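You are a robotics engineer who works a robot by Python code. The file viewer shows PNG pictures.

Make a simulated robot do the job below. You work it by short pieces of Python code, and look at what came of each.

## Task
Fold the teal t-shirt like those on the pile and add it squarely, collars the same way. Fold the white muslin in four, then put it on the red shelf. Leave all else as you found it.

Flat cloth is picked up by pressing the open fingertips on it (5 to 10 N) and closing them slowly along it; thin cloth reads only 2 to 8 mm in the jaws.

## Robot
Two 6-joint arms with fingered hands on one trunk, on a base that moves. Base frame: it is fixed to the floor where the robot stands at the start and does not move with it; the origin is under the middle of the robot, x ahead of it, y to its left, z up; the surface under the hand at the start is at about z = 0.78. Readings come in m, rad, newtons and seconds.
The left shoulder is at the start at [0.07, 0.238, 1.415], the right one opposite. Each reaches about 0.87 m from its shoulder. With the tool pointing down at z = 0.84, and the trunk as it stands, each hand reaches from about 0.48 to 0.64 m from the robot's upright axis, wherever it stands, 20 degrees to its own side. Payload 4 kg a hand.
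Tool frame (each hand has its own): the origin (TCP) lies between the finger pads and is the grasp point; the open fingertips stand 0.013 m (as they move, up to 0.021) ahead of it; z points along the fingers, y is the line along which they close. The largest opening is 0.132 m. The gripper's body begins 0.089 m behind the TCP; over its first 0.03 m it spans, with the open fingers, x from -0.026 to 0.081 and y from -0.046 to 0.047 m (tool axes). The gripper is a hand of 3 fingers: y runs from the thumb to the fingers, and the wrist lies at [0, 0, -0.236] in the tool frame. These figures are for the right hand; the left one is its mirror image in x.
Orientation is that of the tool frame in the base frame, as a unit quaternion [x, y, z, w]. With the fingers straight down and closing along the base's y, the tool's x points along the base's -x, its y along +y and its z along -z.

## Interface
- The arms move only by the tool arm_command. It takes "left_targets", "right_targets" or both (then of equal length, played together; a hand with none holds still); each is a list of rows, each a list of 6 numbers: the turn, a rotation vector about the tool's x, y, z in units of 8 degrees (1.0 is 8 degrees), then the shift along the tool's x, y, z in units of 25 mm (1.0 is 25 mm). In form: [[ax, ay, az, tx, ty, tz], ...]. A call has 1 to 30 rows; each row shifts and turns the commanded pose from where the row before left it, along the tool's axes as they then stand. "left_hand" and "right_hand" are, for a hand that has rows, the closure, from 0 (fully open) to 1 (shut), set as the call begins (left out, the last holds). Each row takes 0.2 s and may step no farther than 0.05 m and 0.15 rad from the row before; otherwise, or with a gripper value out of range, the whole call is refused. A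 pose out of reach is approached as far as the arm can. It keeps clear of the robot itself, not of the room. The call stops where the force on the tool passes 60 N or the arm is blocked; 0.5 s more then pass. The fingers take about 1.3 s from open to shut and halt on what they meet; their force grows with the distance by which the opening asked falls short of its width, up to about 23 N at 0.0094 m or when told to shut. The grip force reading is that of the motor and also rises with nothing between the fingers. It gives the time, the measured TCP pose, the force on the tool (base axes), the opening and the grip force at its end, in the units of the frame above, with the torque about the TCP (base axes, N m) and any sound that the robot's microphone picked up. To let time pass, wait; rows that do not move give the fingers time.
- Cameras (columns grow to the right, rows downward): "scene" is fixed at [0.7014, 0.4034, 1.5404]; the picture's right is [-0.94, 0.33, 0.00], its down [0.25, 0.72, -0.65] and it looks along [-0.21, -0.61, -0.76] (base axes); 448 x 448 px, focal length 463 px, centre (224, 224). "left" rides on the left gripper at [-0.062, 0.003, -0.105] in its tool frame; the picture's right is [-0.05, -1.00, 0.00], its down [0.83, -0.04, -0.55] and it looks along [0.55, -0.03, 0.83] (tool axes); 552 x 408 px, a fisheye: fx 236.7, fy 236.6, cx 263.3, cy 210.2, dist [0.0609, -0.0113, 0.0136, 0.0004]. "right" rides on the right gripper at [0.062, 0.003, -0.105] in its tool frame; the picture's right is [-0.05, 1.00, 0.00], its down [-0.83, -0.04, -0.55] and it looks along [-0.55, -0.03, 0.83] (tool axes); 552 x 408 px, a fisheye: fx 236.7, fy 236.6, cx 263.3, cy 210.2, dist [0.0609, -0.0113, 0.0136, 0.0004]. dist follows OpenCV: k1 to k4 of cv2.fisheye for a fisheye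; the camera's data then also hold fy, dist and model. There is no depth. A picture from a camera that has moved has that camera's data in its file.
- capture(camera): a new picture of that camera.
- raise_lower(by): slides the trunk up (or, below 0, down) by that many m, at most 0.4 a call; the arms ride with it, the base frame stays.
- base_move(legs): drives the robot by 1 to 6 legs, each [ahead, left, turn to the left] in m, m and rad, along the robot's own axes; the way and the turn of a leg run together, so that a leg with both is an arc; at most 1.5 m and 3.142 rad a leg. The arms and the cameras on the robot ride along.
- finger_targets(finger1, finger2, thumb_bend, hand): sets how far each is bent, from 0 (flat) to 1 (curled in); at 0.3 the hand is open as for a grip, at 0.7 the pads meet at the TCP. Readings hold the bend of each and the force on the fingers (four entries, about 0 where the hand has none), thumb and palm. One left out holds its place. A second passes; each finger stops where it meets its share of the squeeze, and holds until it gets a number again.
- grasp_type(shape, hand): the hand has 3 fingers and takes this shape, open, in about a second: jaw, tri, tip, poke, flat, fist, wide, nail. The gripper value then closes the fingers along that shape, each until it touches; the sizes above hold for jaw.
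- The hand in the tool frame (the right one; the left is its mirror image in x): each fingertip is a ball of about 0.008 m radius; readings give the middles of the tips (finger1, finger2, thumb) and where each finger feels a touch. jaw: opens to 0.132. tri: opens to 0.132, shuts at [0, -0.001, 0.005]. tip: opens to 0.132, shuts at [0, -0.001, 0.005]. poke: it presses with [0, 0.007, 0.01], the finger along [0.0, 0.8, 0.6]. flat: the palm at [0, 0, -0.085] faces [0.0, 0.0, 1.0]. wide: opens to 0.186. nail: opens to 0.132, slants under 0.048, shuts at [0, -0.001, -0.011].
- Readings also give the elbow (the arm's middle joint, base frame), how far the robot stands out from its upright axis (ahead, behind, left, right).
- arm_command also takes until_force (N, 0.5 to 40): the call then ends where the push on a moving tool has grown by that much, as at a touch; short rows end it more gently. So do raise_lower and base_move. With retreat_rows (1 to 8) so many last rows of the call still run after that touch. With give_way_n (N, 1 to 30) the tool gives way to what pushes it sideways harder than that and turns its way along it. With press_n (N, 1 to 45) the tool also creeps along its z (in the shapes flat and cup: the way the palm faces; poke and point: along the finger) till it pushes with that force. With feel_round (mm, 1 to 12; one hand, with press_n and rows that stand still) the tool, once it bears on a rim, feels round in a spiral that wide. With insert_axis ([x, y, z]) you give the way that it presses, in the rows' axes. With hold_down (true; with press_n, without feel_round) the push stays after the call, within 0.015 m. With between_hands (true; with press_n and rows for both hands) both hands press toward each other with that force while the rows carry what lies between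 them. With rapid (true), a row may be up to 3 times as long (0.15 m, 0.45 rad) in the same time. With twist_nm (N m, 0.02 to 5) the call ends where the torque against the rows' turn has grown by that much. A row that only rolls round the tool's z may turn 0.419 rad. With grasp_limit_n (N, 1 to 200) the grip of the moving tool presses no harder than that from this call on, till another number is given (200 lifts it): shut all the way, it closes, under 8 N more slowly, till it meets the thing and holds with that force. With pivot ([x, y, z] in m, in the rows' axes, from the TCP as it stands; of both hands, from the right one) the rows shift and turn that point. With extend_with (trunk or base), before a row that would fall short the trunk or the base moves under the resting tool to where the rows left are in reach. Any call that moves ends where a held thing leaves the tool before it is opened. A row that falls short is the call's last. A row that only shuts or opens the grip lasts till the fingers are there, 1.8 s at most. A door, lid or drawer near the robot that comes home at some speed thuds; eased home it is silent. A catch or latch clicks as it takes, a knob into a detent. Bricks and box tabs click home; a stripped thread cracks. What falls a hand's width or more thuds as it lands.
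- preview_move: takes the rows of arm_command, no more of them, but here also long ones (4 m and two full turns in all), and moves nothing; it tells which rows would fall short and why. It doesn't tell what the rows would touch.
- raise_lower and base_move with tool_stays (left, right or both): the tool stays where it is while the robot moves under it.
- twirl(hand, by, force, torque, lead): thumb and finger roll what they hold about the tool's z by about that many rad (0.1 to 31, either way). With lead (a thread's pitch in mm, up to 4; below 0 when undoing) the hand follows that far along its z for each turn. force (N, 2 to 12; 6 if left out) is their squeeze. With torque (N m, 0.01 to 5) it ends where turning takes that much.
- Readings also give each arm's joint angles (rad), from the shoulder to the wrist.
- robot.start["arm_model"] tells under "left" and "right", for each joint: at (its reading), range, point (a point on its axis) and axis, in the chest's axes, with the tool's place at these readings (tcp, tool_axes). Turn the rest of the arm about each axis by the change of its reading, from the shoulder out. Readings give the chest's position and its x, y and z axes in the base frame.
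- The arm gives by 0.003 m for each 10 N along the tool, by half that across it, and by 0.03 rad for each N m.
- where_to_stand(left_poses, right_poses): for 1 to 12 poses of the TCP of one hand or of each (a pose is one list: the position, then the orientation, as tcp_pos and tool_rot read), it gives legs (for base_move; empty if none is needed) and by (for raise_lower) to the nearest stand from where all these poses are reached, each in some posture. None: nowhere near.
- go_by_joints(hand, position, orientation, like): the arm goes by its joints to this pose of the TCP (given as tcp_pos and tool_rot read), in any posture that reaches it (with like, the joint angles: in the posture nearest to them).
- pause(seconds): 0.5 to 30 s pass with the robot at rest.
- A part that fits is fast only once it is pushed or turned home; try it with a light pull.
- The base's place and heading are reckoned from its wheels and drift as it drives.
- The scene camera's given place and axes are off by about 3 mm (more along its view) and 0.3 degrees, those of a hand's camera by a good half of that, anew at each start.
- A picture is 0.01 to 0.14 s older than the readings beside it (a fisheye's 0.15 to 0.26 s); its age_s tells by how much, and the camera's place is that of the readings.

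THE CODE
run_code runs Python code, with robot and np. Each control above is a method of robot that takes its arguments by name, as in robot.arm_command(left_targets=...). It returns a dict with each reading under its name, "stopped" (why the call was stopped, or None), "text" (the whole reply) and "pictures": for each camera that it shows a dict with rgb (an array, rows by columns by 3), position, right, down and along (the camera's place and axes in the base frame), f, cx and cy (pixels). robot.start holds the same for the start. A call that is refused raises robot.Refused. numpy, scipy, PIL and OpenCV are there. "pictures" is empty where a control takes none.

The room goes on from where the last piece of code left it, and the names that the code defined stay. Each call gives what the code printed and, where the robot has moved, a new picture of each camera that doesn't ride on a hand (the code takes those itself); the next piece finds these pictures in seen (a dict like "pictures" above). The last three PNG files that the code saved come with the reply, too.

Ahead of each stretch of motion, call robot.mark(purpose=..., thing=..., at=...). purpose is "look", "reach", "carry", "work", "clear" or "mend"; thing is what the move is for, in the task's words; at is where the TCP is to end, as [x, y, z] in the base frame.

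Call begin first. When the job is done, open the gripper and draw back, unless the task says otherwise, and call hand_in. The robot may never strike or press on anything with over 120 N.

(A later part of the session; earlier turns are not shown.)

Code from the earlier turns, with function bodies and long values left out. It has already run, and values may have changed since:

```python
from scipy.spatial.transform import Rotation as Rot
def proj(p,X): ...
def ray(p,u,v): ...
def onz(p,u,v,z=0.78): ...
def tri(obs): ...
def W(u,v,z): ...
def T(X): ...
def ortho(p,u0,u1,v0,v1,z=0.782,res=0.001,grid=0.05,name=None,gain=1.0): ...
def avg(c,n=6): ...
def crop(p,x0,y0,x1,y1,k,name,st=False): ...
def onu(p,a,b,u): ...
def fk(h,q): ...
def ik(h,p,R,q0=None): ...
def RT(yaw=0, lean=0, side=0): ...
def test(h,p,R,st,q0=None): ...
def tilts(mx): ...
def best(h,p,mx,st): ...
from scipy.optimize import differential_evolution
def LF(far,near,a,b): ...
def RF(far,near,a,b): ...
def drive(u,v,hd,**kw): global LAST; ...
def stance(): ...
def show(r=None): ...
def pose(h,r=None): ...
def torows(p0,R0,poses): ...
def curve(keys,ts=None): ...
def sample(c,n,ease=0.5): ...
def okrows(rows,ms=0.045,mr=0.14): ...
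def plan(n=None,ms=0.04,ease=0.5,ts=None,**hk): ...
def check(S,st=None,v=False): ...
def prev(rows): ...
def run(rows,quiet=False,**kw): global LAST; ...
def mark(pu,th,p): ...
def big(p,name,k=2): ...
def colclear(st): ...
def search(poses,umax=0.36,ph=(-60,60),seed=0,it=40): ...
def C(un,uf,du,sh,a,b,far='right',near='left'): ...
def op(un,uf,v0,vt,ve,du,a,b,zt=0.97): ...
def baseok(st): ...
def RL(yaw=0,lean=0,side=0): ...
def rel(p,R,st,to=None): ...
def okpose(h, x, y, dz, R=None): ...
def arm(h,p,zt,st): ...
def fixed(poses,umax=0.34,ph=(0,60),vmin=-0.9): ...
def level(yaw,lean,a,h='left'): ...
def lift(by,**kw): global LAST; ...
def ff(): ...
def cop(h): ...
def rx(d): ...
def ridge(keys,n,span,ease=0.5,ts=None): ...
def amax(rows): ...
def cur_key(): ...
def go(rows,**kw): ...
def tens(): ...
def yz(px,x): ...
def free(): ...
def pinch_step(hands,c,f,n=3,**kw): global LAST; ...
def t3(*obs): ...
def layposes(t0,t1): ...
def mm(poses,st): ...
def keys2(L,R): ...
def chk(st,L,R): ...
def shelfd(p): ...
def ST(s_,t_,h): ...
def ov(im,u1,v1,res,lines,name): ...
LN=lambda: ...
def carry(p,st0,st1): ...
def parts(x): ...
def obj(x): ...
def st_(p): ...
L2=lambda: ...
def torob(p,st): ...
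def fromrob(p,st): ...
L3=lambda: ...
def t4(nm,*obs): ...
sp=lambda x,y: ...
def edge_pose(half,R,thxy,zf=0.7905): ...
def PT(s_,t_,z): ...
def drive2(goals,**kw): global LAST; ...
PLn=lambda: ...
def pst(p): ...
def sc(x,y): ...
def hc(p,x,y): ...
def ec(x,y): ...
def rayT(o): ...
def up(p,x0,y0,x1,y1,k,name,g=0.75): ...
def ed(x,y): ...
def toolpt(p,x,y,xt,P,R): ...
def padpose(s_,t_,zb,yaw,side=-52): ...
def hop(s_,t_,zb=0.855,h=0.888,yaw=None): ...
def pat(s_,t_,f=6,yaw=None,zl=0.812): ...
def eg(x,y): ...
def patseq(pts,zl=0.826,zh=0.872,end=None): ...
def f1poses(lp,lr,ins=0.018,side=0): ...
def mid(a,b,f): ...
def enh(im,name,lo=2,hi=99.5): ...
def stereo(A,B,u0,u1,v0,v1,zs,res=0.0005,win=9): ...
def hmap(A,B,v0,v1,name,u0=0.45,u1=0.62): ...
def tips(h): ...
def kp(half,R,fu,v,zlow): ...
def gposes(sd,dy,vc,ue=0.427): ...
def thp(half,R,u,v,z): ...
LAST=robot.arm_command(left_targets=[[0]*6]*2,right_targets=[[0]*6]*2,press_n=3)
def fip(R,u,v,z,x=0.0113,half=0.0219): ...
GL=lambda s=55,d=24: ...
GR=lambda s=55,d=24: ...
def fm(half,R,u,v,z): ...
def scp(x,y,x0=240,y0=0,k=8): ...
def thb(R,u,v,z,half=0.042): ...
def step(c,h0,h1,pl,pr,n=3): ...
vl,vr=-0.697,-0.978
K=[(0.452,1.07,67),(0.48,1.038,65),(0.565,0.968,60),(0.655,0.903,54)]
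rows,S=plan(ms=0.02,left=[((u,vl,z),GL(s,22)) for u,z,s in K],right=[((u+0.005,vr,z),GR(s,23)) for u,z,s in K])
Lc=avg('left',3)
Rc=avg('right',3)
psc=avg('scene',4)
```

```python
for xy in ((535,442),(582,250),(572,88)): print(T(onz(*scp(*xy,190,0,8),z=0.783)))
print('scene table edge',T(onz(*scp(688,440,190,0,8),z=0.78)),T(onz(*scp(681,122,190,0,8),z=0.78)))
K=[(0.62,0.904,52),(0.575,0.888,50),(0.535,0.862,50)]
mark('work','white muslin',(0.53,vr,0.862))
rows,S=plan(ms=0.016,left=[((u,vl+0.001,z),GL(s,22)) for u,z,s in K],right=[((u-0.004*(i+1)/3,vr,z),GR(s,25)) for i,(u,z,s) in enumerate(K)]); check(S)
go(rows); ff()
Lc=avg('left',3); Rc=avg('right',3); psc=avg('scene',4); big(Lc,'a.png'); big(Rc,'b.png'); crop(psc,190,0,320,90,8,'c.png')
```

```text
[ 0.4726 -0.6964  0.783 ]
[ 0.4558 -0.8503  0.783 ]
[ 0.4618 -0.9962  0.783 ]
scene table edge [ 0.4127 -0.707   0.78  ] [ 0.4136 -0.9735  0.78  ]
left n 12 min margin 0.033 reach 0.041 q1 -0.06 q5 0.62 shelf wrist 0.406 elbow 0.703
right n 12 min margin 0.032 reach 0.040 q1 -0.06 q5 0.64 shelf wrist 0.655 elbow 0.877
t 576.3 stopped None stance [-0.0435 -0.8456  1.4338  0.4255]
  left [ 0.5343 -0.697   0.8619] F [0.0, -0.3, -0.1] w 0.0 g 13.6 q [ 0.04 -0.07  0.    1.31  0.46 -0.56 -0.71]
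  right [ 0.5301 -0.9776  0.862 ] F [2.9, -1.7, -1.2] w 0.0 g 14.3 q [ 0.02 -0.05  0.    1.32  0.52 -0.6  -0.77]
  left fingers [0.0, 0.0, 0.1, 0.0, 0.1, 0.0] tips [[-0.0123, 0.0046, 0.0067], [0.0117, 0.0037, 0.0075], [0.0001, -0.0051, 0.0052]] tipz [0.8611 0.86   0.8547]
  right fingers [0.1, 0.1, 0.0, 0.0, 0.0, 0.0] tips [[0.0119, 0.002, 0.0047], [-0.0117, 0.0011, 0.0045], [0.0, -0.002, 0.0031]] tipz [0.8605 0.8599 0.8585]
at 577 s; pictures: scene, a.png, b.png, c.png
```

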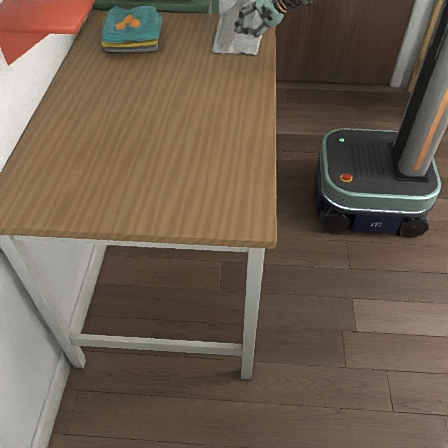

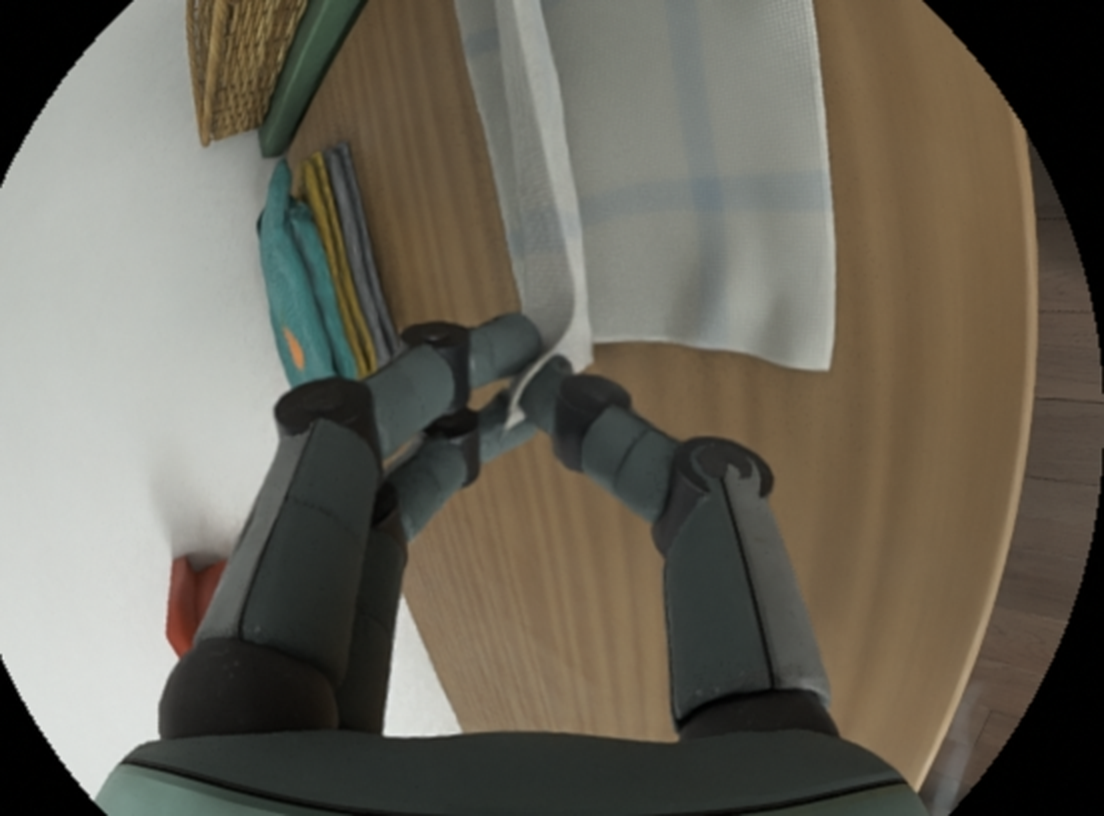

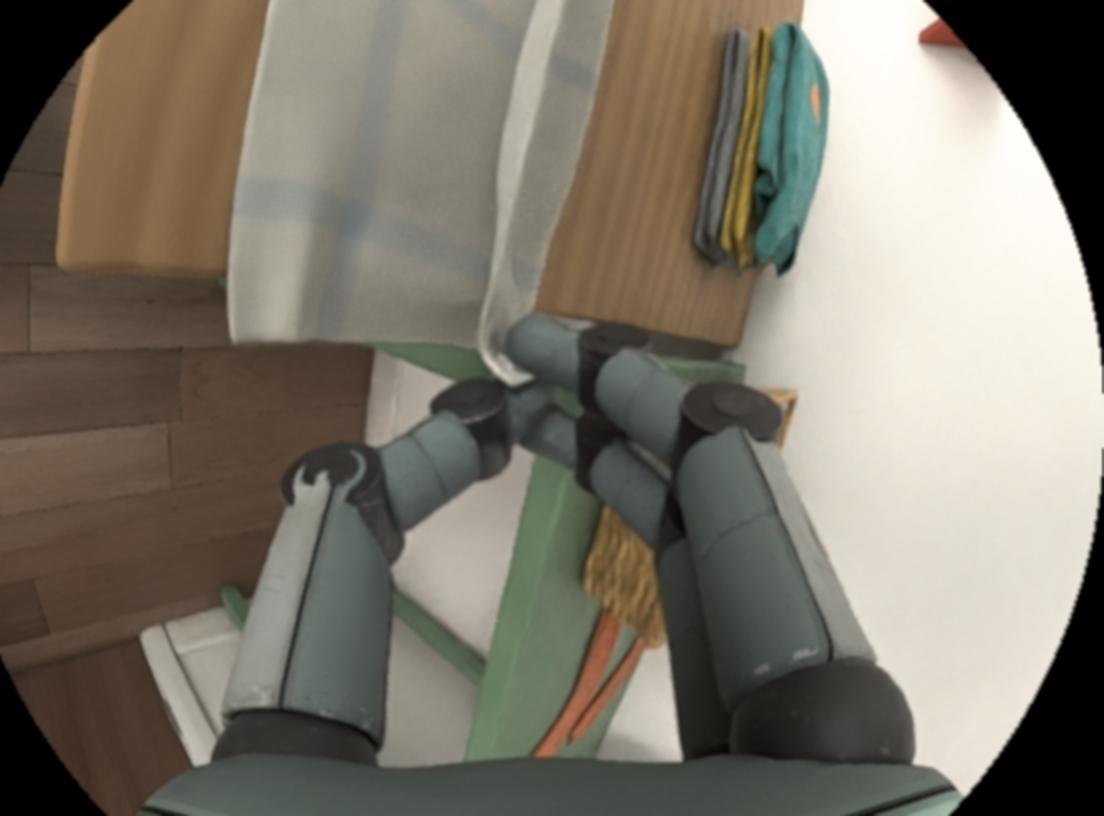

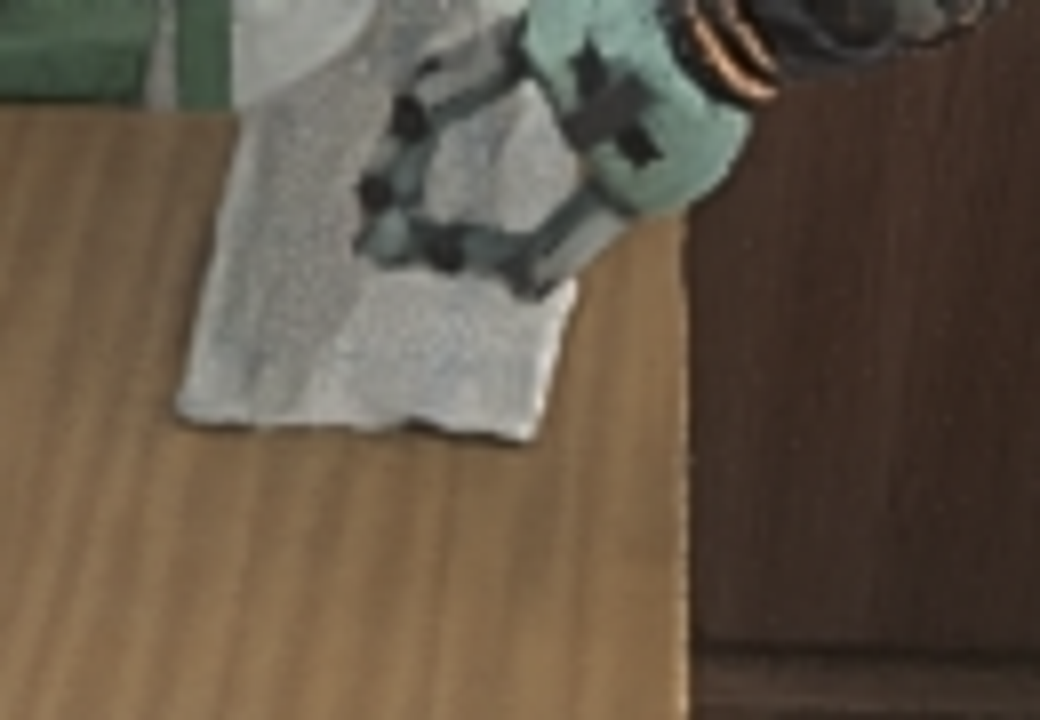

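```python
cl=T(onz(*hc(Lc,830,370),z=0.785)); cr=T(onz(*hc(Rc,233,342),z=0.785)); print(cl,cr,T(onz(*hc(Lc,825,150),z=0.784)),T(onz(*hc(Rc,250,100),z=0.784)))
vl2,vr2=float(np.clip(cl[1]-0.011,-0.70,-0.692)),float(np.clip(cr[1]+0.009,-0.982,-0.972)); vl2=min(vl2,vr2+0.282); print(vl2,vr2)
ul,ur=cl[0]+0.004,cr[0]+0.002
mark('work','white muslin',(ur,vr2,0.809))
rows,S=plan(ms=0.014,left=[((ul+0.018,vl2,0.835),GL(50,22)),((ul,vl2,0.809),GL(50,22))],right=[((ur+0.018,vr2,0.835),GR(50,25)),((ur,vr2,0.809),GR(50,25))]); check(S)
go(rows); ff()
Lc=avg('left',3); Rc=avg('right',3); psc=avg('scene',4); big(Lc,'a.png'); big(Rc,'b.png'); crop(psc,190,0,320,90,8,'c.png')
```

```text
[ 0.481  -0.6851  0.785 ] [ 0.4797 -0.9832  0.785 ] [ 0.4764 -0.7501  0.784 ] [ 0.472  -0.9113  0.784 ]
-0.696143505940177 -0.9741680587788745
left n 7 min margin 0.047 reach 0.080 q1 -0.06 q5 0.55 shelf wrist 0.520 elbow 0.814
right n 7 min margin 0.046 reach 0.081 q1 -0.06 q5 0.58 shelf wrist 0.731 elbow 0.968
t 579.0 stopped None stance [-0.0435 -0.8456  1.4338  0.4255]
  left [ 0.4849 -0.6958  0.8097] F [-0.2, -0.3, 0.0] w 0.0 g 13.7 q [-0.05 -0.06  0.    1.22  0.68 -0.43 -0.94]
  right [ 0.4822 -0.9745  0.8085] F [3.1, -1.5, -1.2] w 0.0 g 14.6 q [-0.05 -0.06  0.    1.22  0.72 -0.44 -1.  ]
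  left fingers [0.1, 0.0, 0.0, 0.0, 0.0, 0.0] tips [[-0.0123, 0.0046, 0.0067], [0.0119, 0.0016, 0.0053], [0.0001, -0.0051, 0.0052]] tipz [0.809  0.8075 0.8025]
  right fingers [0.1, 0.0, 0.0, 0.0, 0.1, 0.1] tips [[0.0119, 0.002, 0.0047], [-0.0117, 0.0011, 0.0045], [0.0, -0.002, 0.0031]] tipz [0.807  0.8065 0.805 ]
at 580 s; pictures: scene, a.png, b.png, c.png
```

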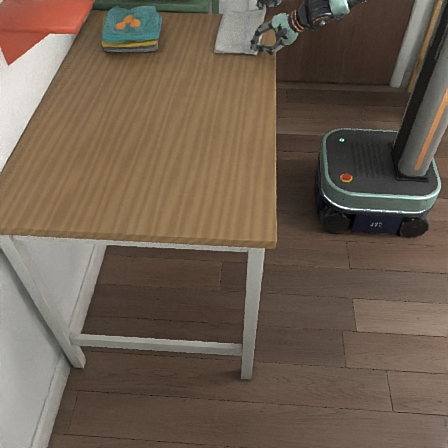

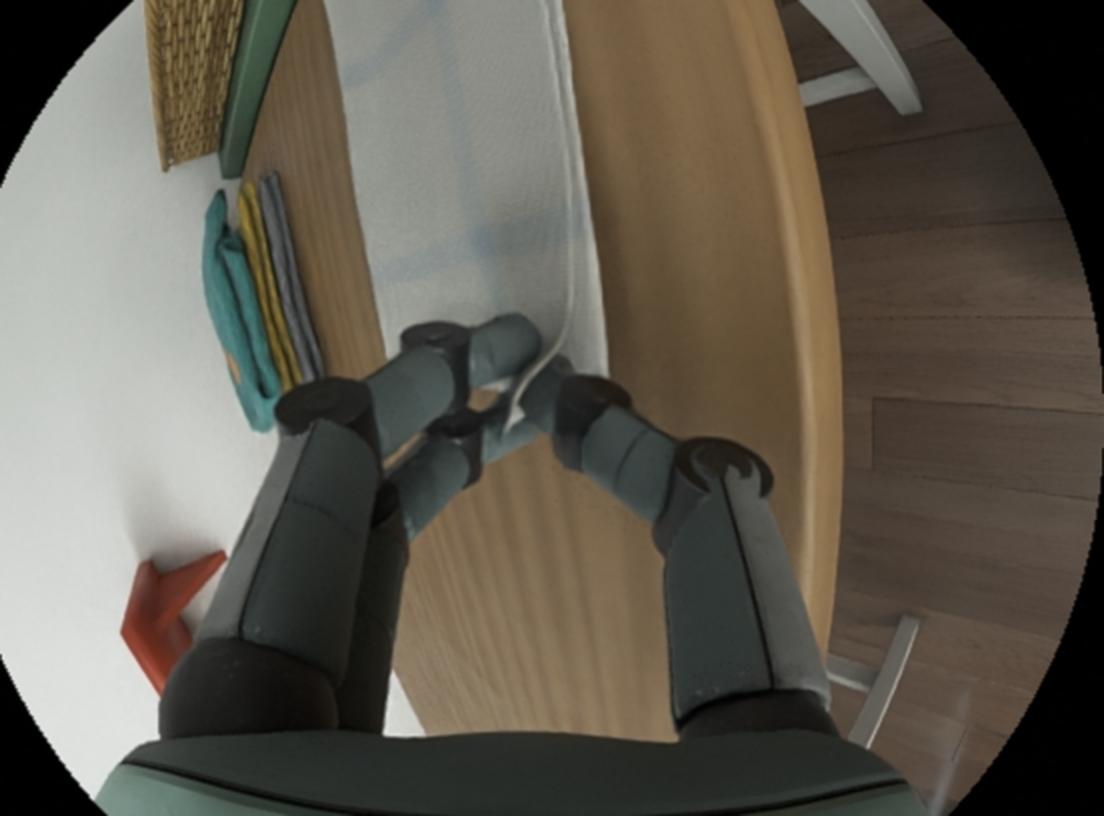

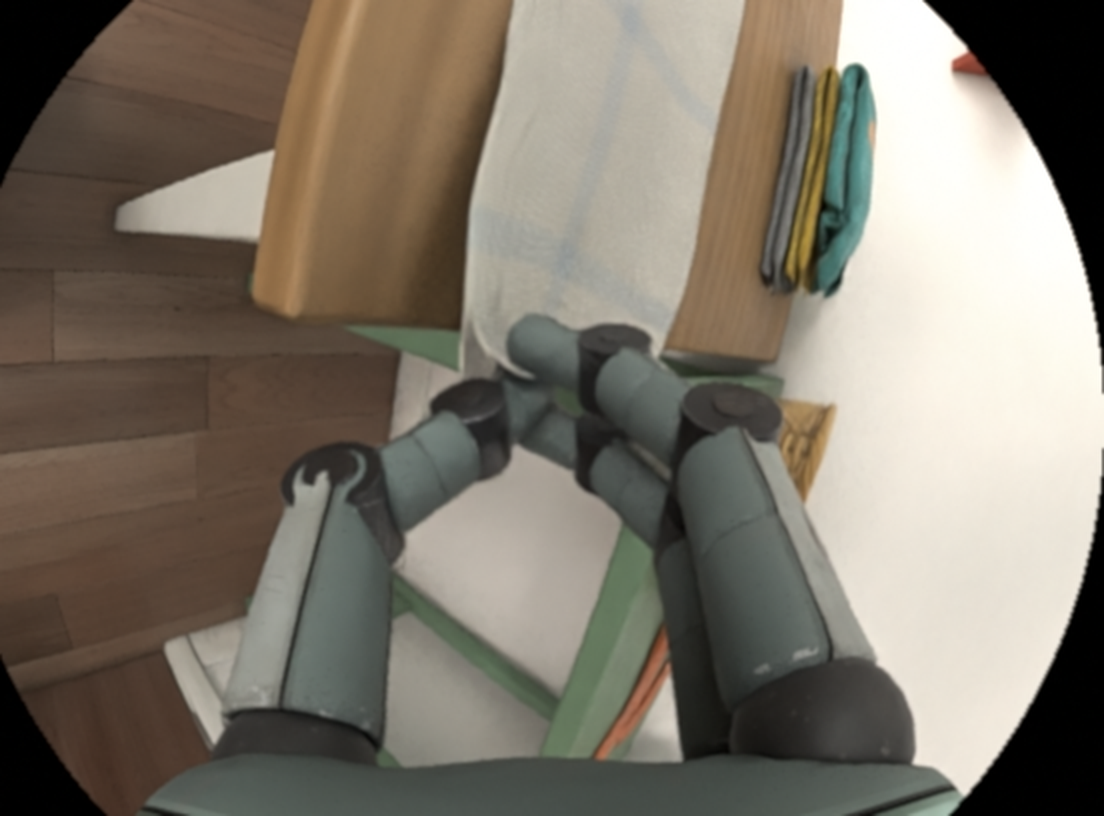

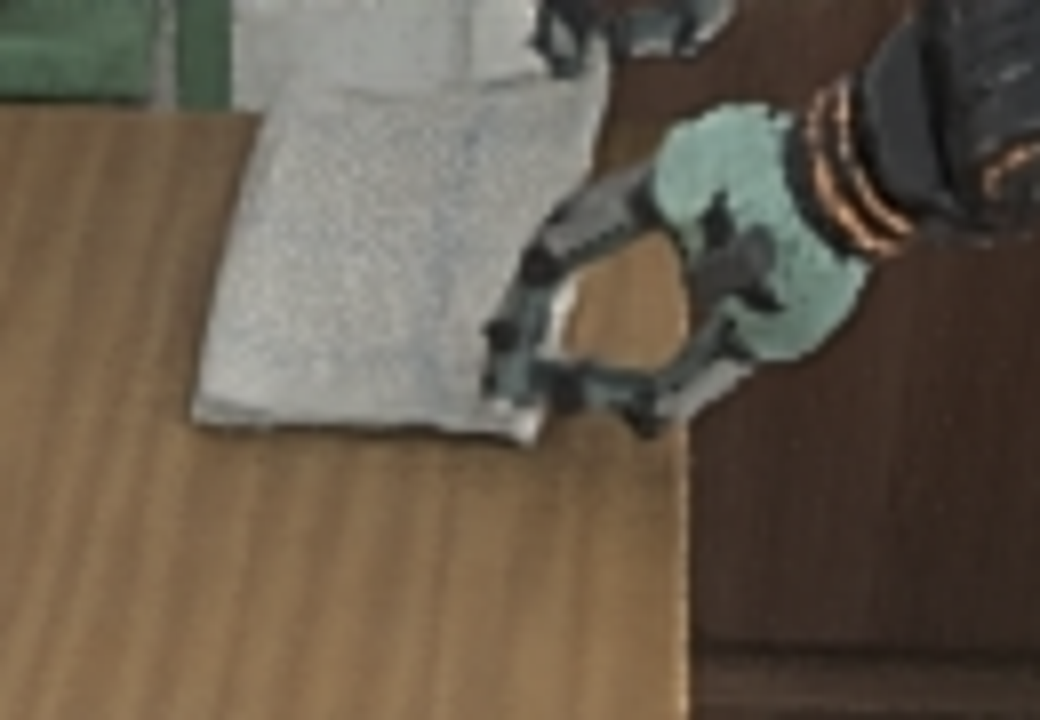

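```python
(pl0,Rl),(pr0,Rr)=pose('left'),pose('right')
mark('clear','white muslin',pr0+[-0.05,-0.012,0.03])
def rel_(p,R,lat):
    y=R[:,1]; b=-R[:,2].copy(); b[2]=0; b/=np.linalg.norm(b)
    return [(p+y*0.008,R),(p+y*0.011,R),(p+y*0.011,R)],[(p+y*0.011+b*d+[0,0,h],R) for d,h in ((0.006,-0.001),(0.017,-0.002),(0.03,0),(0.043,0.008),(0.055,0.025))]
a1,a2=rel_(pl0,Rl,1); b1,b2=rel_(pr0,Rr,-1)
go({'left':torows(pl0,Rl,a1),'right':torows(pr0,Rr,b1)},left_hand=0.84,right_hand=0.84,quiet=True); ff()
go({'left':torows(*pose('left'),a2),'right':torows(*pose('right'),b2)}); ff()
Lc=avg('left',3); Rc=avg('right',3); psc=avg('scene',4); big(Lc,'a.png'); big(Rc,'b.png'); crop(psc,190,0,320,90,8,'c.png')
```

```text
left fingers [0.1, 0.0, 0.1, 0.0, 0.1, 0.0] tips [[-0.0119, 0.0187, 0.0051], [0.0119, 0.0192, 0.0051], [-0.0001, -0.02, 0.0041]] tipz [0.8289 0.8293 0.7998]
  right fingers [0.0, 0.0, 0.0, 0.0, 0.0, 0.0] tips [[0.0118, 0.0192, 0.0055], [-0.0123, 0.0181, 0.0045], [0.0004, -0.0199, 0.0043]] tipz [0.8284 0.8283 0.7991]
t 583.5 stopped None stance [-0.0435 -0.8456  1.4338  0.4255]
  left [ 0.4412 -0.6773  0.8434] F [0.1, -0.3, -0.1] w 0.0226 g 0.0 q [-0.23 -0.02  0.    1.51  0.6  -0.53 -0.81]
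  right [ 0.4395 -0.9943  0.8418] F [2.9, -1.7, -1.0] w 0.0214 g 0.1 q [-0.24 -0.02  0.    1.51  0.65 -0.54 -0.87]
  left fingers [0.0, 0.1, 0.1, 0.0, 0.0, 0.1] tips [[-0.0119, 0.0187, 0.0051], [0.0119, 0.0192, 0.0051], [-0.0001, -0.02, 0.0041]] tipz [0.8545 0.8548 0.8255]
  right fingers [0.0, 0.0, 0.0, 0.1, 0.0, 0.0] tips [[0.0118, 0.0192, 0.0055], [-0.012, 0.0188, 0.0053], [0.0004, -0.0199, 0.0043]] tipz [0.853  0.8528 0.8238]
at 584 s; pictures: scene, a.png, b.png, c.png
```

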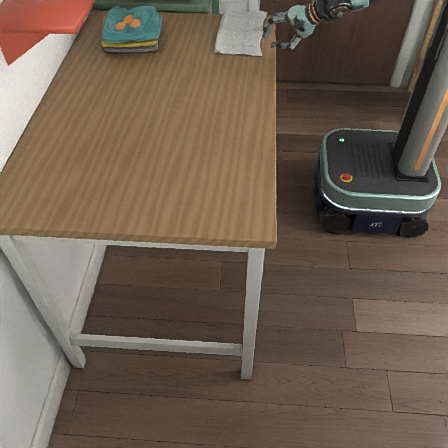

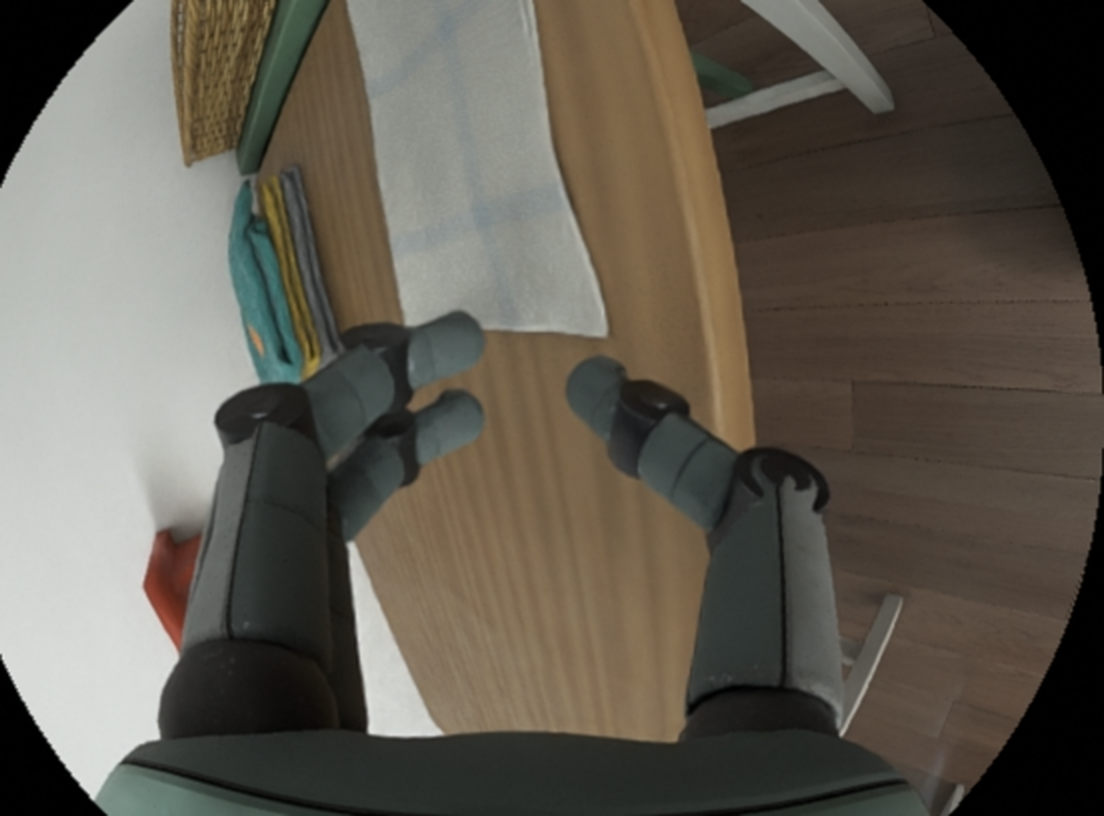

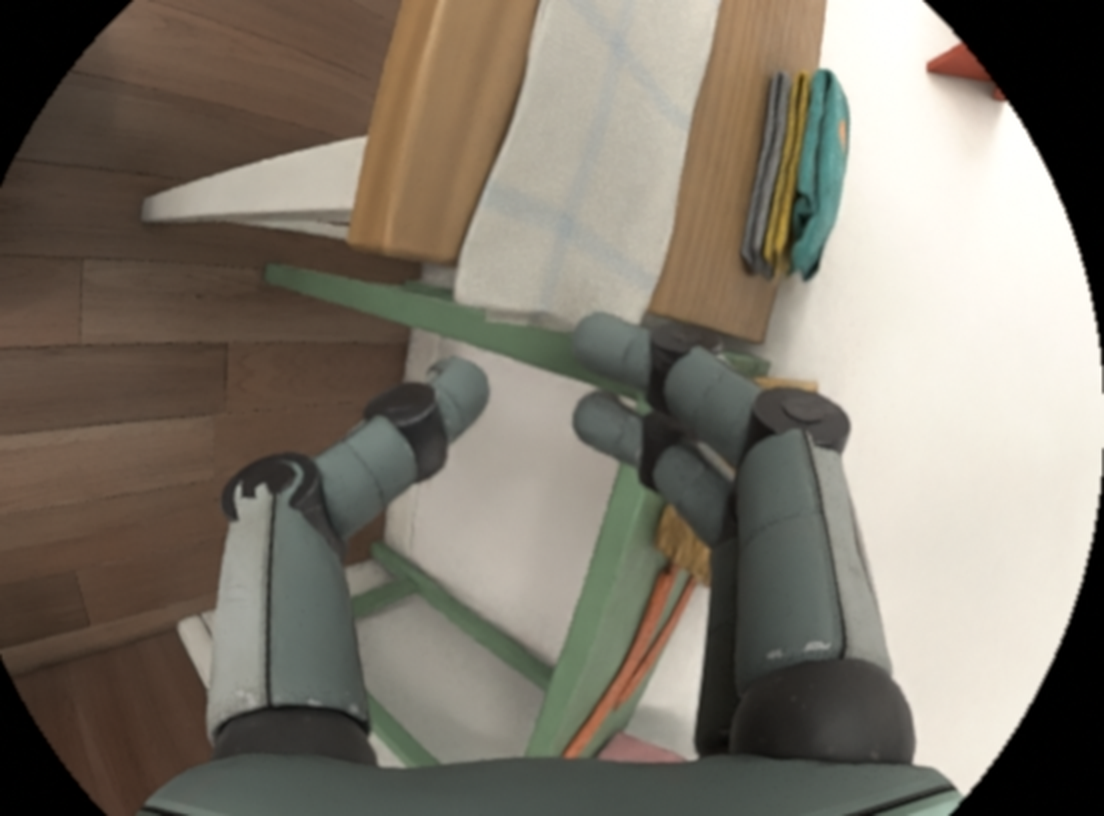

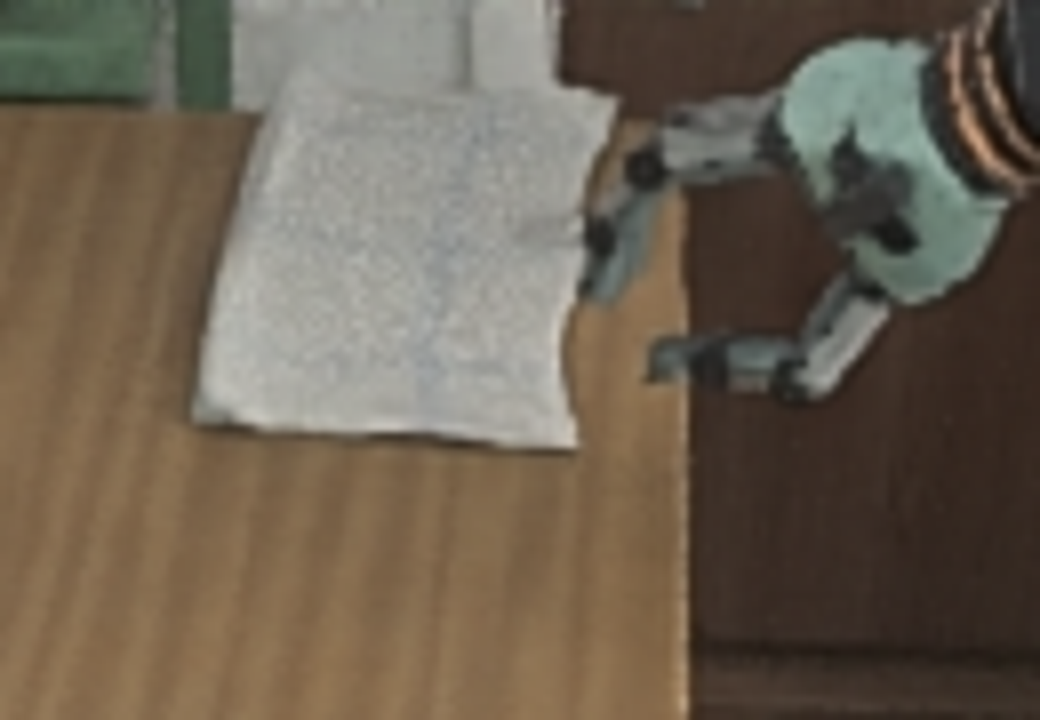

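```python
for nm,o in dict(NL=hc(Lc,608,336),NR=hc(Rc,455,299),FRc=hc(Rc,645,315),Lc=hc(Lc,402,310),Nmid=hc(Rc,535,20)).items(): print(nm,T(onz(*o,z=0.786)))
def RG(side,phi): return RL(0,0,side)@Rot.from_euler('y',phi,degrees=True).as_matrix()
def f2(phi,se):
    return [('right',np.array(p),RG(s,phi)) for p,s in (((0.545,-0.965,0.755),55),((0.545,-0.955,0.82),55),((0.545,-0.84,0.90),(55+se)/2),((0.545,-0.695,0.812),se),((0.545,-0.655,0.825),se))]
def fixed2(P,b):
    def ms(st):
        A=[arm(h,p,R[:,2],st) for h,p,R in P]
        return [a['m'] for a in A]+[baseok(st)+0.01,colclear(st)-0.035,np.hypot(st[0]+0.44,min(st[1]+1.2,0)*0+max(st[1]+1.2,0))-0.45]
    r=differential_evolution(lambda st:-min(ms(st)),b,maxiter=50,popsize=12,seed=0,polish=False); print(np.round(r.x,3),np.round(ms(r.x),3)); return r.x
print(RG(55,20)[:,2])
for phi,se in ((0,-30),(-20,-30),(20,-30),(0,-45),(-20,-45)):
    print(phi,se,end=' '); fixed2(f2(phi,se),[(-0.1,0.45),(-1.35,-0.3),(1.2,1.47),(-30,80)])
```

```text
NL [ 0.4615 -0.6805  0.786 ]
NR [ 0.4592 -0.9765  0.786 ]
FRc [ 0.6209 -0.9623  0.786 ]
Lc [ 0.6345 -0.7052  0.786 ]
Nmid [ 0.465 -0.863  0.786]
[-0.342   0.7698 -0.539 ]
0 -30 [ 0.122 -0.888  1.408 59.849] [0.041 0.081 0.05  0.041 0.041 0.042 0.19  0.193]
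-20 -30 [ 0.077 -0.919  1.399 67.783] [0.058 0.093 0.057 0.067 0.058 0.085 0.22  0.139]
20 -30 [ 0.145 -0.911  1.406 65.508] [0.021 0.078 0.021 0.021 0.021 0.022 0.156 0.203]
0 -45 [ 0.053 -0.762  1.36  43.266] [0.02  0.052 0.02  0.019 0.018 0.135 0.296 0.21 ]
-20 -45 [ 0.08  -0.849  1.395 63.576] [0.04  0.089 0.045 0.044 0.04  0.104 0.225 0.178]
at 584 s; pictures: none, as the robot has not moved
```

```python
PH=-12
for se in (-35,-42):
    ST2=fixed2(f2(PH,se)+[('right',np.array([0.545,-0.83,0.77]),RG(55,PH))],[(0.0,0.2),(-0.95,-0.75),(1.395,1.40),(30,65)])
s0=stance().copy()
for hp,hR in ((np.array([0.49,-1.03,0.86]),RL(-40,0,50)),(np.array([0.50,-1.03,0.86]),RL(-30,0,50)),(np.array([0.4395,-0.9943,0.8418]),GR(50,25))):
    out=[]
    for f in np.linspace(0,1,6):
        st=s0+f*(ST2-s0); st[2]=s0[2]; a=arm('right',hp,hR[:,2],st); out.append((round(float(a['m']),3),round(float(a['q0']),2)))
    print(out)
```

```text
[ 0.094 -0.885  1.399 63.059] [0.049 0.085 0.045 0.046 0.045 0.1   0.075 0.212 0.17 ]
[ 0.093 -0.849  1.4   60.922] [0.037 0.083 0.036 0.037 0.036 0.094 0.088 0.217 0.189]
[(0.076, 0.07), (0.106, -0.25), (0.085, -0.61), (0.076, -0.94), (0.084, -1.17), (0.103, -1.28)]
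[(0.05, 0.21), (0.093, -0.14), (0.082, -0.52), (0.069, -0.89), (0.075, -1.14), (0.094, -1.27)]
[(0.055, -0.23), (0.101, -0.46), (0.123, -0.7), (0.12, -0.92), (0.119, -1.09), (0.086, -1.2)]
at 584 s; pictures: none, as the robot has not moved
```

```python
_arm2=arm
def arm(h,p,zt,st):
    r=_arm2(h,p,zt,st); r['m']=min(r['m'],(r['q0']+1.15)*0.2); return r
pre=('right',np.array([0.53,-1.02,0.83]),RL(-20,0,52))
for PH,se in ((-12,-35),(0,-35),(-20,-35),(-12,-42)):
    print(PH,se,end=' '); x=fixed2(f2(PH,se)+[pre],[(-0.05,0.25),(-1.0,-0.6),(1.3,1.434),(10,65)])
ST2=np.array([0.04,-0.82,1.40,45]); PH=-12
print([ (round(float(arm(h,p,R[:,2],ST2)['m']),3),round(float(arm(h,p,R[:,2],ST2)['q0']),2)) for h,p,R in f2(PH,-35)+[pre]])
```

```text
-12 -35 [-0.034 -0.778  1.333 40.233] [0.029 0.047 0.042 0.036 0.029 0.029 0.171 0.39  0.136]
0 -35 [ 0.018 -0.773  1.346 38.213] [0.019 0.053 0.056 0.025 0.019 0.019 0.132 0.343 0.176]
-20 -35 [-0.05  -0.792  1.341 43.595] [0.034 0.049 0.034 0.041 0.034 0.035 0.186 0.398 0.115]
-12 -42 [-0.035 -0.748  1.321 38.642] [0.024 0.042 0.033 0.032 0.024 0.024 0.187 0.395 0.156]
[(0.024, -0.45), (0.071, -0.74), (0.075, -0.5), (-0.004, 0.38), (-0.006, 0.52), (0.04, -0.95)]
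at 584 s; pictures: none, as the robot has not moved
```

```python
ST2=np.array([-0.03,-0.78,1.335,40.0]); PH=-12
mark('reach','white muslin',(0.53,-1.02,0.80))
rows,S=plan(ms=0.035,left=[((0.34,-0.56,1.03),RL(-95,0,35))],right=[((0.485,-1.025,0.86),RL(-42,0,50))]); check(S)
go(rows,right_hand=0.5,left_hand=0.6)
drive(-0.028,-0.776,40,tool_stays='right')
lift(-0.098,tool_stays='right')
Ra=avg('right',4); big(Ra,'a.png')
```

```text
left n 9 min margin 0.024 reach 0.150 q1 -0.00 q5 1.20 shelf wrist 0.605 elbow 0.904
right n 9 min margin 0.062 reach 0.091 q1 -0.01 q5 0.89 shelf wrist 0.807 elbow 1.010
t 586.1 stopped None stance [-0.0435 -0.8456  1.4338  0.4255]
  left [ 0.3392 -0.56    1.0306] F [0.0, -0.1, 0.1] w 0.053 g 0.0 q [-0.53  0.53  0.    2.42  0.28 -1.21  0.32]
  right [ 0.4846 -1.0249  0.8598] F [2.6, -1.6, -1.1] w 0.0651 g 0.0 q [ 0.03  0.19  0.    1.28  1.07 -0.89 -1.31]
t 589.9 stopped None stance [-0.0331 -0.805   1.4338 23.8594]
  left [ 0.2098 -0.3924  1.0307] F [0.2, -0.1, -0.1] w 0.053 g 0.0 q [-0.52  0.53  0.    2.41  0.28 -1.21  0.32]
  right [ 0.4836 -1.0257  0.8605] F [3.2, -0.1, -1.4] w 0.0651 g 0.0 q [-0.54  0.71  0.    1.48  1.95 -0.41 -1.51]
t 591.8 stopped None stance [-0.0331 -0.805   1.3465 23.8594]
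  left [ 0.2104 -0.3928  0.9438] F [0.6, -0.5, -0.1] w 0.053 g 0.1 q [-0.53  0.53  0.    2.42  0.28 -1.21  0.32]
  right [ 0.4838 -1.0259  0.8607] F [3.0, -0.6, -1.3] w 0.0651 g 0.1 q [-0.82  1.12  0.    1.81  2.42 -0.12 -1.59]
at 592 s; pictures: scene, a.png
```

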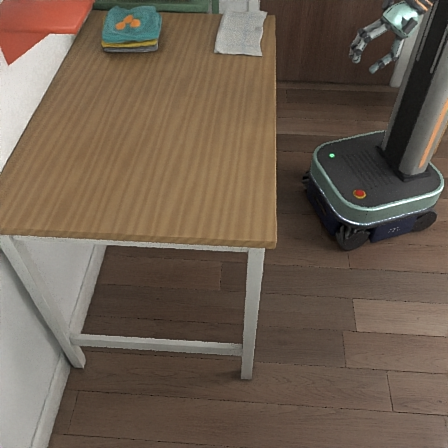

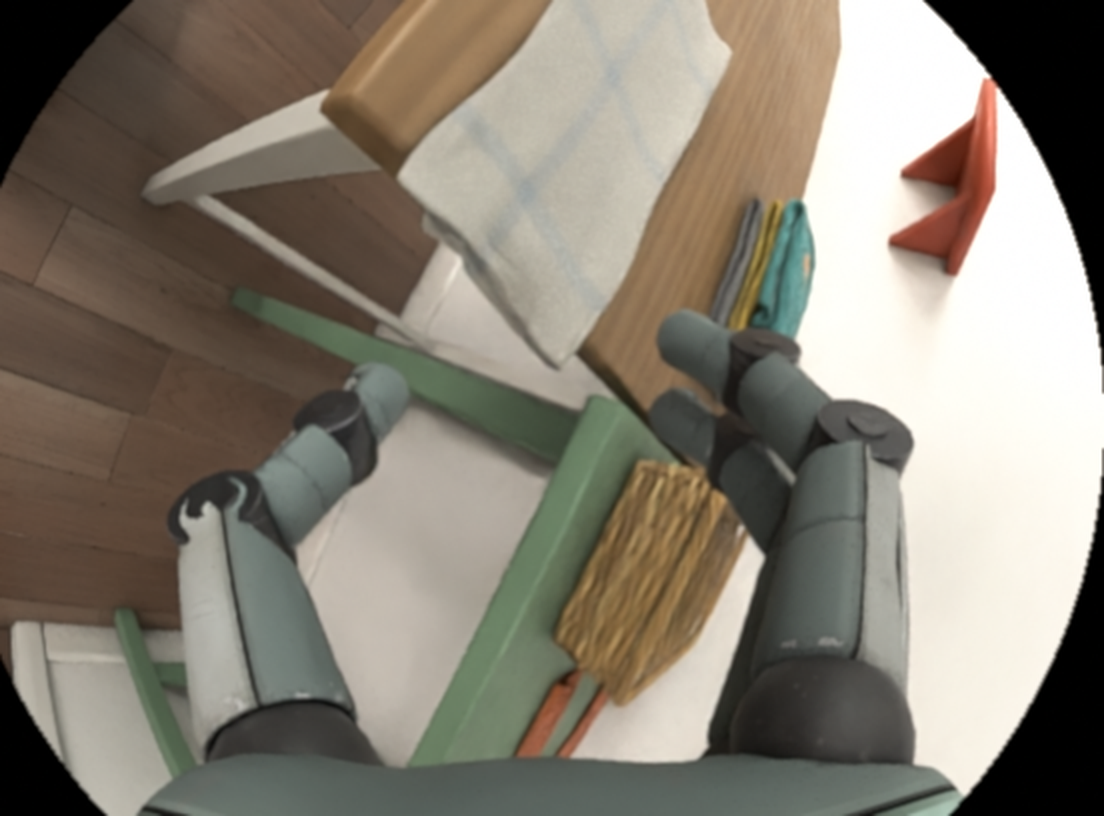

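```python
print(LAST['text'][:400])
for st in (stance(),ST2): print([round(float(arm(h,p,R[:,2],st)['m']),3) for h,p,R in f2(PH,-35)],[round(float(arm(h,p,R[:,2],st)['q5']),2) for h,p,R in f2(PH,-35)])
rows,S=plan(ms=0.03,right=[((0.535,-1.015,0.80),RG(55,PH))]); check(S); prev(rows)
AM=robot.start['arm_model']['right']
def fk(q,st):
    Rt=np.eye(3); pt_=np.zeros(3)
    for i in range(7):
        ax=np.array(AM['axis'][i]); 
        if np.linalg.norm(ax)<0.5: continue
        Ri=Rot.from_rotvec(ax/np.linalg.norm(ax)*(q[i]-AM['at'][i])).as_matrix(); c=np.array(AM['point'][i])
        pt_=pt_+Rt@(c-Ri@c); Rt=Rt@Ri
    Q=Rot.from_euler('z',st[3],degrees=True).as_matrix()
    return Q@(Rt@np.array(AM['tcp'])+pt_)+st[:3], Q@Rt@np.array(AM['tool_axes']).T
print(fk(LAST['right_joint angles'],stance())[0],pose('right')[0])
from scipy.optimize import least_squares
def ik(p,R,st,q0):
    idx=[0,1,3,4,5,6]
    def f(x):
        q=np.zeros(7); q[idx]=x; P,Q=fk(q,st); return np.r_[(P-p)*5,Rot.from_matrix(Q@R.T).as_rotvec()]
    r=least_squares(f,np.array(q0)[idx]); q=np.zeros(7); q[idx]=r.x; return q
def track(seq,q=None):
    q=LAST['right_joint angles'] if q is None else q; out=[]
    for p,R,st in seq: q=ik(p,R,st,q); out.append(q)
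    return np.array(out)
Q=track([(p,R,stance()) for p,R in S['right']]); print(np.round(Q[:,[0,1,3,4,5,6]],2))
s0=stance().copy(); pe,Re_=S['right'][-1]
Q2=track([(pe,Re_,s0+f*(ST2-s0)) for f in np.linspace(0.2,1,5)],Q[-1]); print(np.round(Q2[:,[0,1,3,4,5,6]],2))
c=curve([(p,R) for h,p,R in f2(PH,-35)]); Q3=track([(*c(t),ST2) for t in np.linspace(0,1,16)],Q2[-1]); print(np.round(Q3[:,[0,1,3,4,5,6]],2))
```

```text
clock: 591.8
left_tcp_pos: [0.0402, -0.4438, 0.9438]
left_tool_rot: [0.701, 0.646, 0.206, 0.22]
left_force: [0.6, -0.5, -0.1]
left_moment: [0.08, 0.08, 0.03]
left_width: 0.053
left_grip_force: 0.1
left_shape: jaw
left_bend: [0.54, 0.54, 0.54]
left_finger forces: [0.0, 0.0, 0.1, 0.0, 0.0, 0.1]
left_fingertips: [[-0.0118, 0.0347, 0.0044], [0.0124, 0.0343, 0.0046], [0.0002, -0.036, 0.0046]]
left_join
[0.018, 0.068, 0.081, -0.059, -0.095] [1.11, 1.03, 1.68, 1.48, 1.54]
[0.03, 0.048, 0.046, 0.03, 0.024] [0.99, 0.78, 1.23, 1.73, 1.73]
right n 6 min margin 0.041 reach 0.049 q1 0.71 q5 1.11 shelf wrist 0.785 elbow 0.921
every row is in reach
right fingertips at the last pose, as now bent (base frame): [[0.098, -1.112, 0.829], [0.118, -1.125, 0.831], [0.089, -1.163, 0.763]]
[ 0.4799 -1.0268  0.8626] [ 0.4838 -1.0259  0.8607]
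[[-0.71  1.03  1.72  2.2  -0.26 -1.48]
 [-0.6   0.95  1.6   2.16 -0.44 -1.59]
 [-0.46  0.87  1.45  2.11 -0.65 -1.71]
 [-0.31  0.8   1.27  2.06 -0.85 -1.83]
 [-0.17  0.74  1.11  2.   -1.01 -1.95]
 [-0.07  0.71  0.98  1.95 -1.11 -2.03]]
[[-0.18  0.77  1.    2.09 -1.07 -2.08]
 [-0.29  0.83  1.02  2.24 -1.03 -2.14]
 [-0.41  0.89  1.03  2.41 -1.   -2.22]
 [-0.52  0.93  1.02  2.58 -0.98 -2.3 ]
 [-0.63  0.96  1.01  2.74 -0.99 -2.4 ]]
[[-0.38  0.79  0.88  2.46 -0.99 -2.32]
 [-0.6   0.94  1.16  2.66 -0.85 -2.29]
 [-0.74  1.07  1.32  2.83 -0.73 -2.33]
 [-0.91  1.26  1.49  3.12 -0.57 -2.46]
 [-1.15  1.57  1.61  3.76 -0.48 -2.89]
 [-1.02  1.57  1.7   3.36 -0.25 -2.5 ]
 [-0.84  1.57  1.87  4.47  0.29 -3.6 ]
 [-0.73  1.57  2.01  4.15  0.58 -3.27]
 [-0.28  0.94  2.03  3.91  1.36 -3.62]
 [-0.07  0.56  1.96  3.53  1.74 -3.85]
 [ 0.06  0.29  1.83  3.13  1.86 -4.05]
 [ 0.15  0.1   1.65  2.82  1.85 -4.16]
 [ 0.24 -0.01  1.44  2.61  1.8  -4.16]
 [ 0.35 -0.08  1.21  2.49  1.76 -4.1 ]
 [ 0.45 -0.13  1.01  2.44  1.73 -4.03]
 [ 0.57 -0.18  0.86  2.42  1.73 -3.97]]
at 592 s; pictures: scene
```

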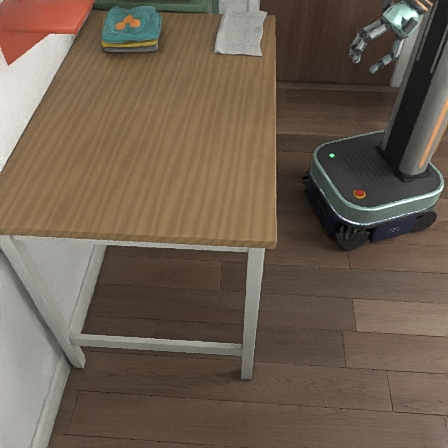

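```python
s0=stance().copy(); PH=-8
F2=f2(PH,-35)
c=curve([(p,R) for h,p,R in F2[:3]]); Q3=track([(*c(t),s0) for t in np.linspace(0,1,9)],Q[-1]); print(np.round(Q3[:,[0,1,3,4,5,6]],2))
print([round(float(arm(h,p,R[:,2],s0)['m']),3) for h,p,R in F2])
ST3=fixed2(F2[2:]+[('right',np.array([0.545,-0.82,0.80]),RG(35,PH))],[(-0.05,0.2),(-0.75,-0.4),(s0[2],s0[2]+0.001),(15,28)])
Q4=track([(F2[2][1],F2[2][2],s0+f*(ST3-s0)) for f in np.linspace(0.2,1,5)],Q3[-1]); print(np.round(Q4[:,[0,1,3,4,5,6]],2))
c=curve([(p,R) for h,p,R in F2[2:]]); Q5=track([(*c(t),ST3) for t in np.linspace(0,1,7)],Q4[-1]); print(np.round(Q5[:,[0,1,3,4,5,6]],2))
```

```text
[[ 0.19  0.54  0.64  1.73 -1.2  -2.14]
 [ 0.03  0.62  0.98  1.77 -1.16 -1.93]
 [-0.03  0.66  1.16  1.75 -1.11 -1.79]
 [-0.08  0.7   1.33  1.64 -1.07 -1.61]
 [-0.09  0.7   1.5   1.44 -1.08 -1.39]
 [-0.05  0.66  1.63  1.17 -1.19 -1.17]
 [ 0.03  0.54  1.72  0.89 -1.39 -1.05]
 [ 0.13  0.37  1.75  0.59 -1.59 -1.03]
 [ 0.21  0.18  1.73  0.28 -1.73 -1.09]]
[0.009, 0.057, 0.067, -0.051, -0.089]
[-0.05  -0.54   1.347 22.819] [0.045 0.07  0.045 0.045 0.303 0.446 0.317]
[[ 0.15  0.35  1.76  0.46 -1.69 -1.06]
 [ 0.09  0.54  1.76  0.64 -1.61 -1.04]
 [ 0.02  0.72  1.73  0.82 -1.5  -1.04]
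 [-0.06  0.9   1.68  0.98 -1.37 -1.08]
 [-0.14  1.05  1.6   1.15 -1.25 -1.16]]
[[-0.14  1.05  1.6   1.15 -1.25 -1.16]
 [-0.03  0.79  1.59  0.73 -1.43 -1.16]
 [ 0.07  0.53  1.55  0.3  -1.57 -1.2 ]
 [ 0.16  0.31  1.46 -0.1  -1.62 -1.25]
 [ 0.24  0.13  1.33 -0.41 -1.62 -1.26]
 [ 0.31  0.02  1.2  -0.6  -1.61 -1.22]
 [ 0.37 -0.08  1.15 -0.68 -1.64 -1.19]]
at 592 s; pictures: none, as the robot has not moved
```

```python
G2=RG(55,PH)
rows,S=plan(ms=0.03,right=[((0.54,-1.008,0.785),G2)]); check(S)
go(rows); ff()
Rb=avg('right',5); big(Rb,'a.png')
```

```text
right n 6 min margin 0.020 reach 0.028 q1 0.65 q5 1.23 shelf wrist 0.773 elbow 0.880
t 593.4 stopped None stance [-0.0331 -0.805   1.3467 23.8594]
  left [ 0.2107 -0.3926  0.9431] F [0.0, 0.0, -0.3] w 0.053 g 0.1 q [-0.53  0.53  0.    2.41  0.28 -1.21  0.32]
  right [ 0.5404 -1.0081  0.7846] F [3.1, -0.6, -1.5] w 0.0651 g 0.0 q [ 0.06  0.66  0.    0.81  1.86 -1.23 -2.09]
  left fingers [0.1, 0.0, 0.0, 0.0, 0.0, 0.0] tips [[-0.0118, 0.0347, 0.0044], [0.0124, 0.0343, 0.0046], [0.0002, -0.036, 0.0046]] tipz [0.9594 0.959  0.9187]
  right fingers [0.1, 0.0, 0.1, 0.1, 0.0, 0.1] tips [[0.0113, 0.0405, 0.0046], [-0.012, 0.0407, 0.0044], [0.0001, -0.042, 0.0044]] tipz [0.8144 0.8166 0.7475]
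at 593 s; pictures: scene, a.png
```

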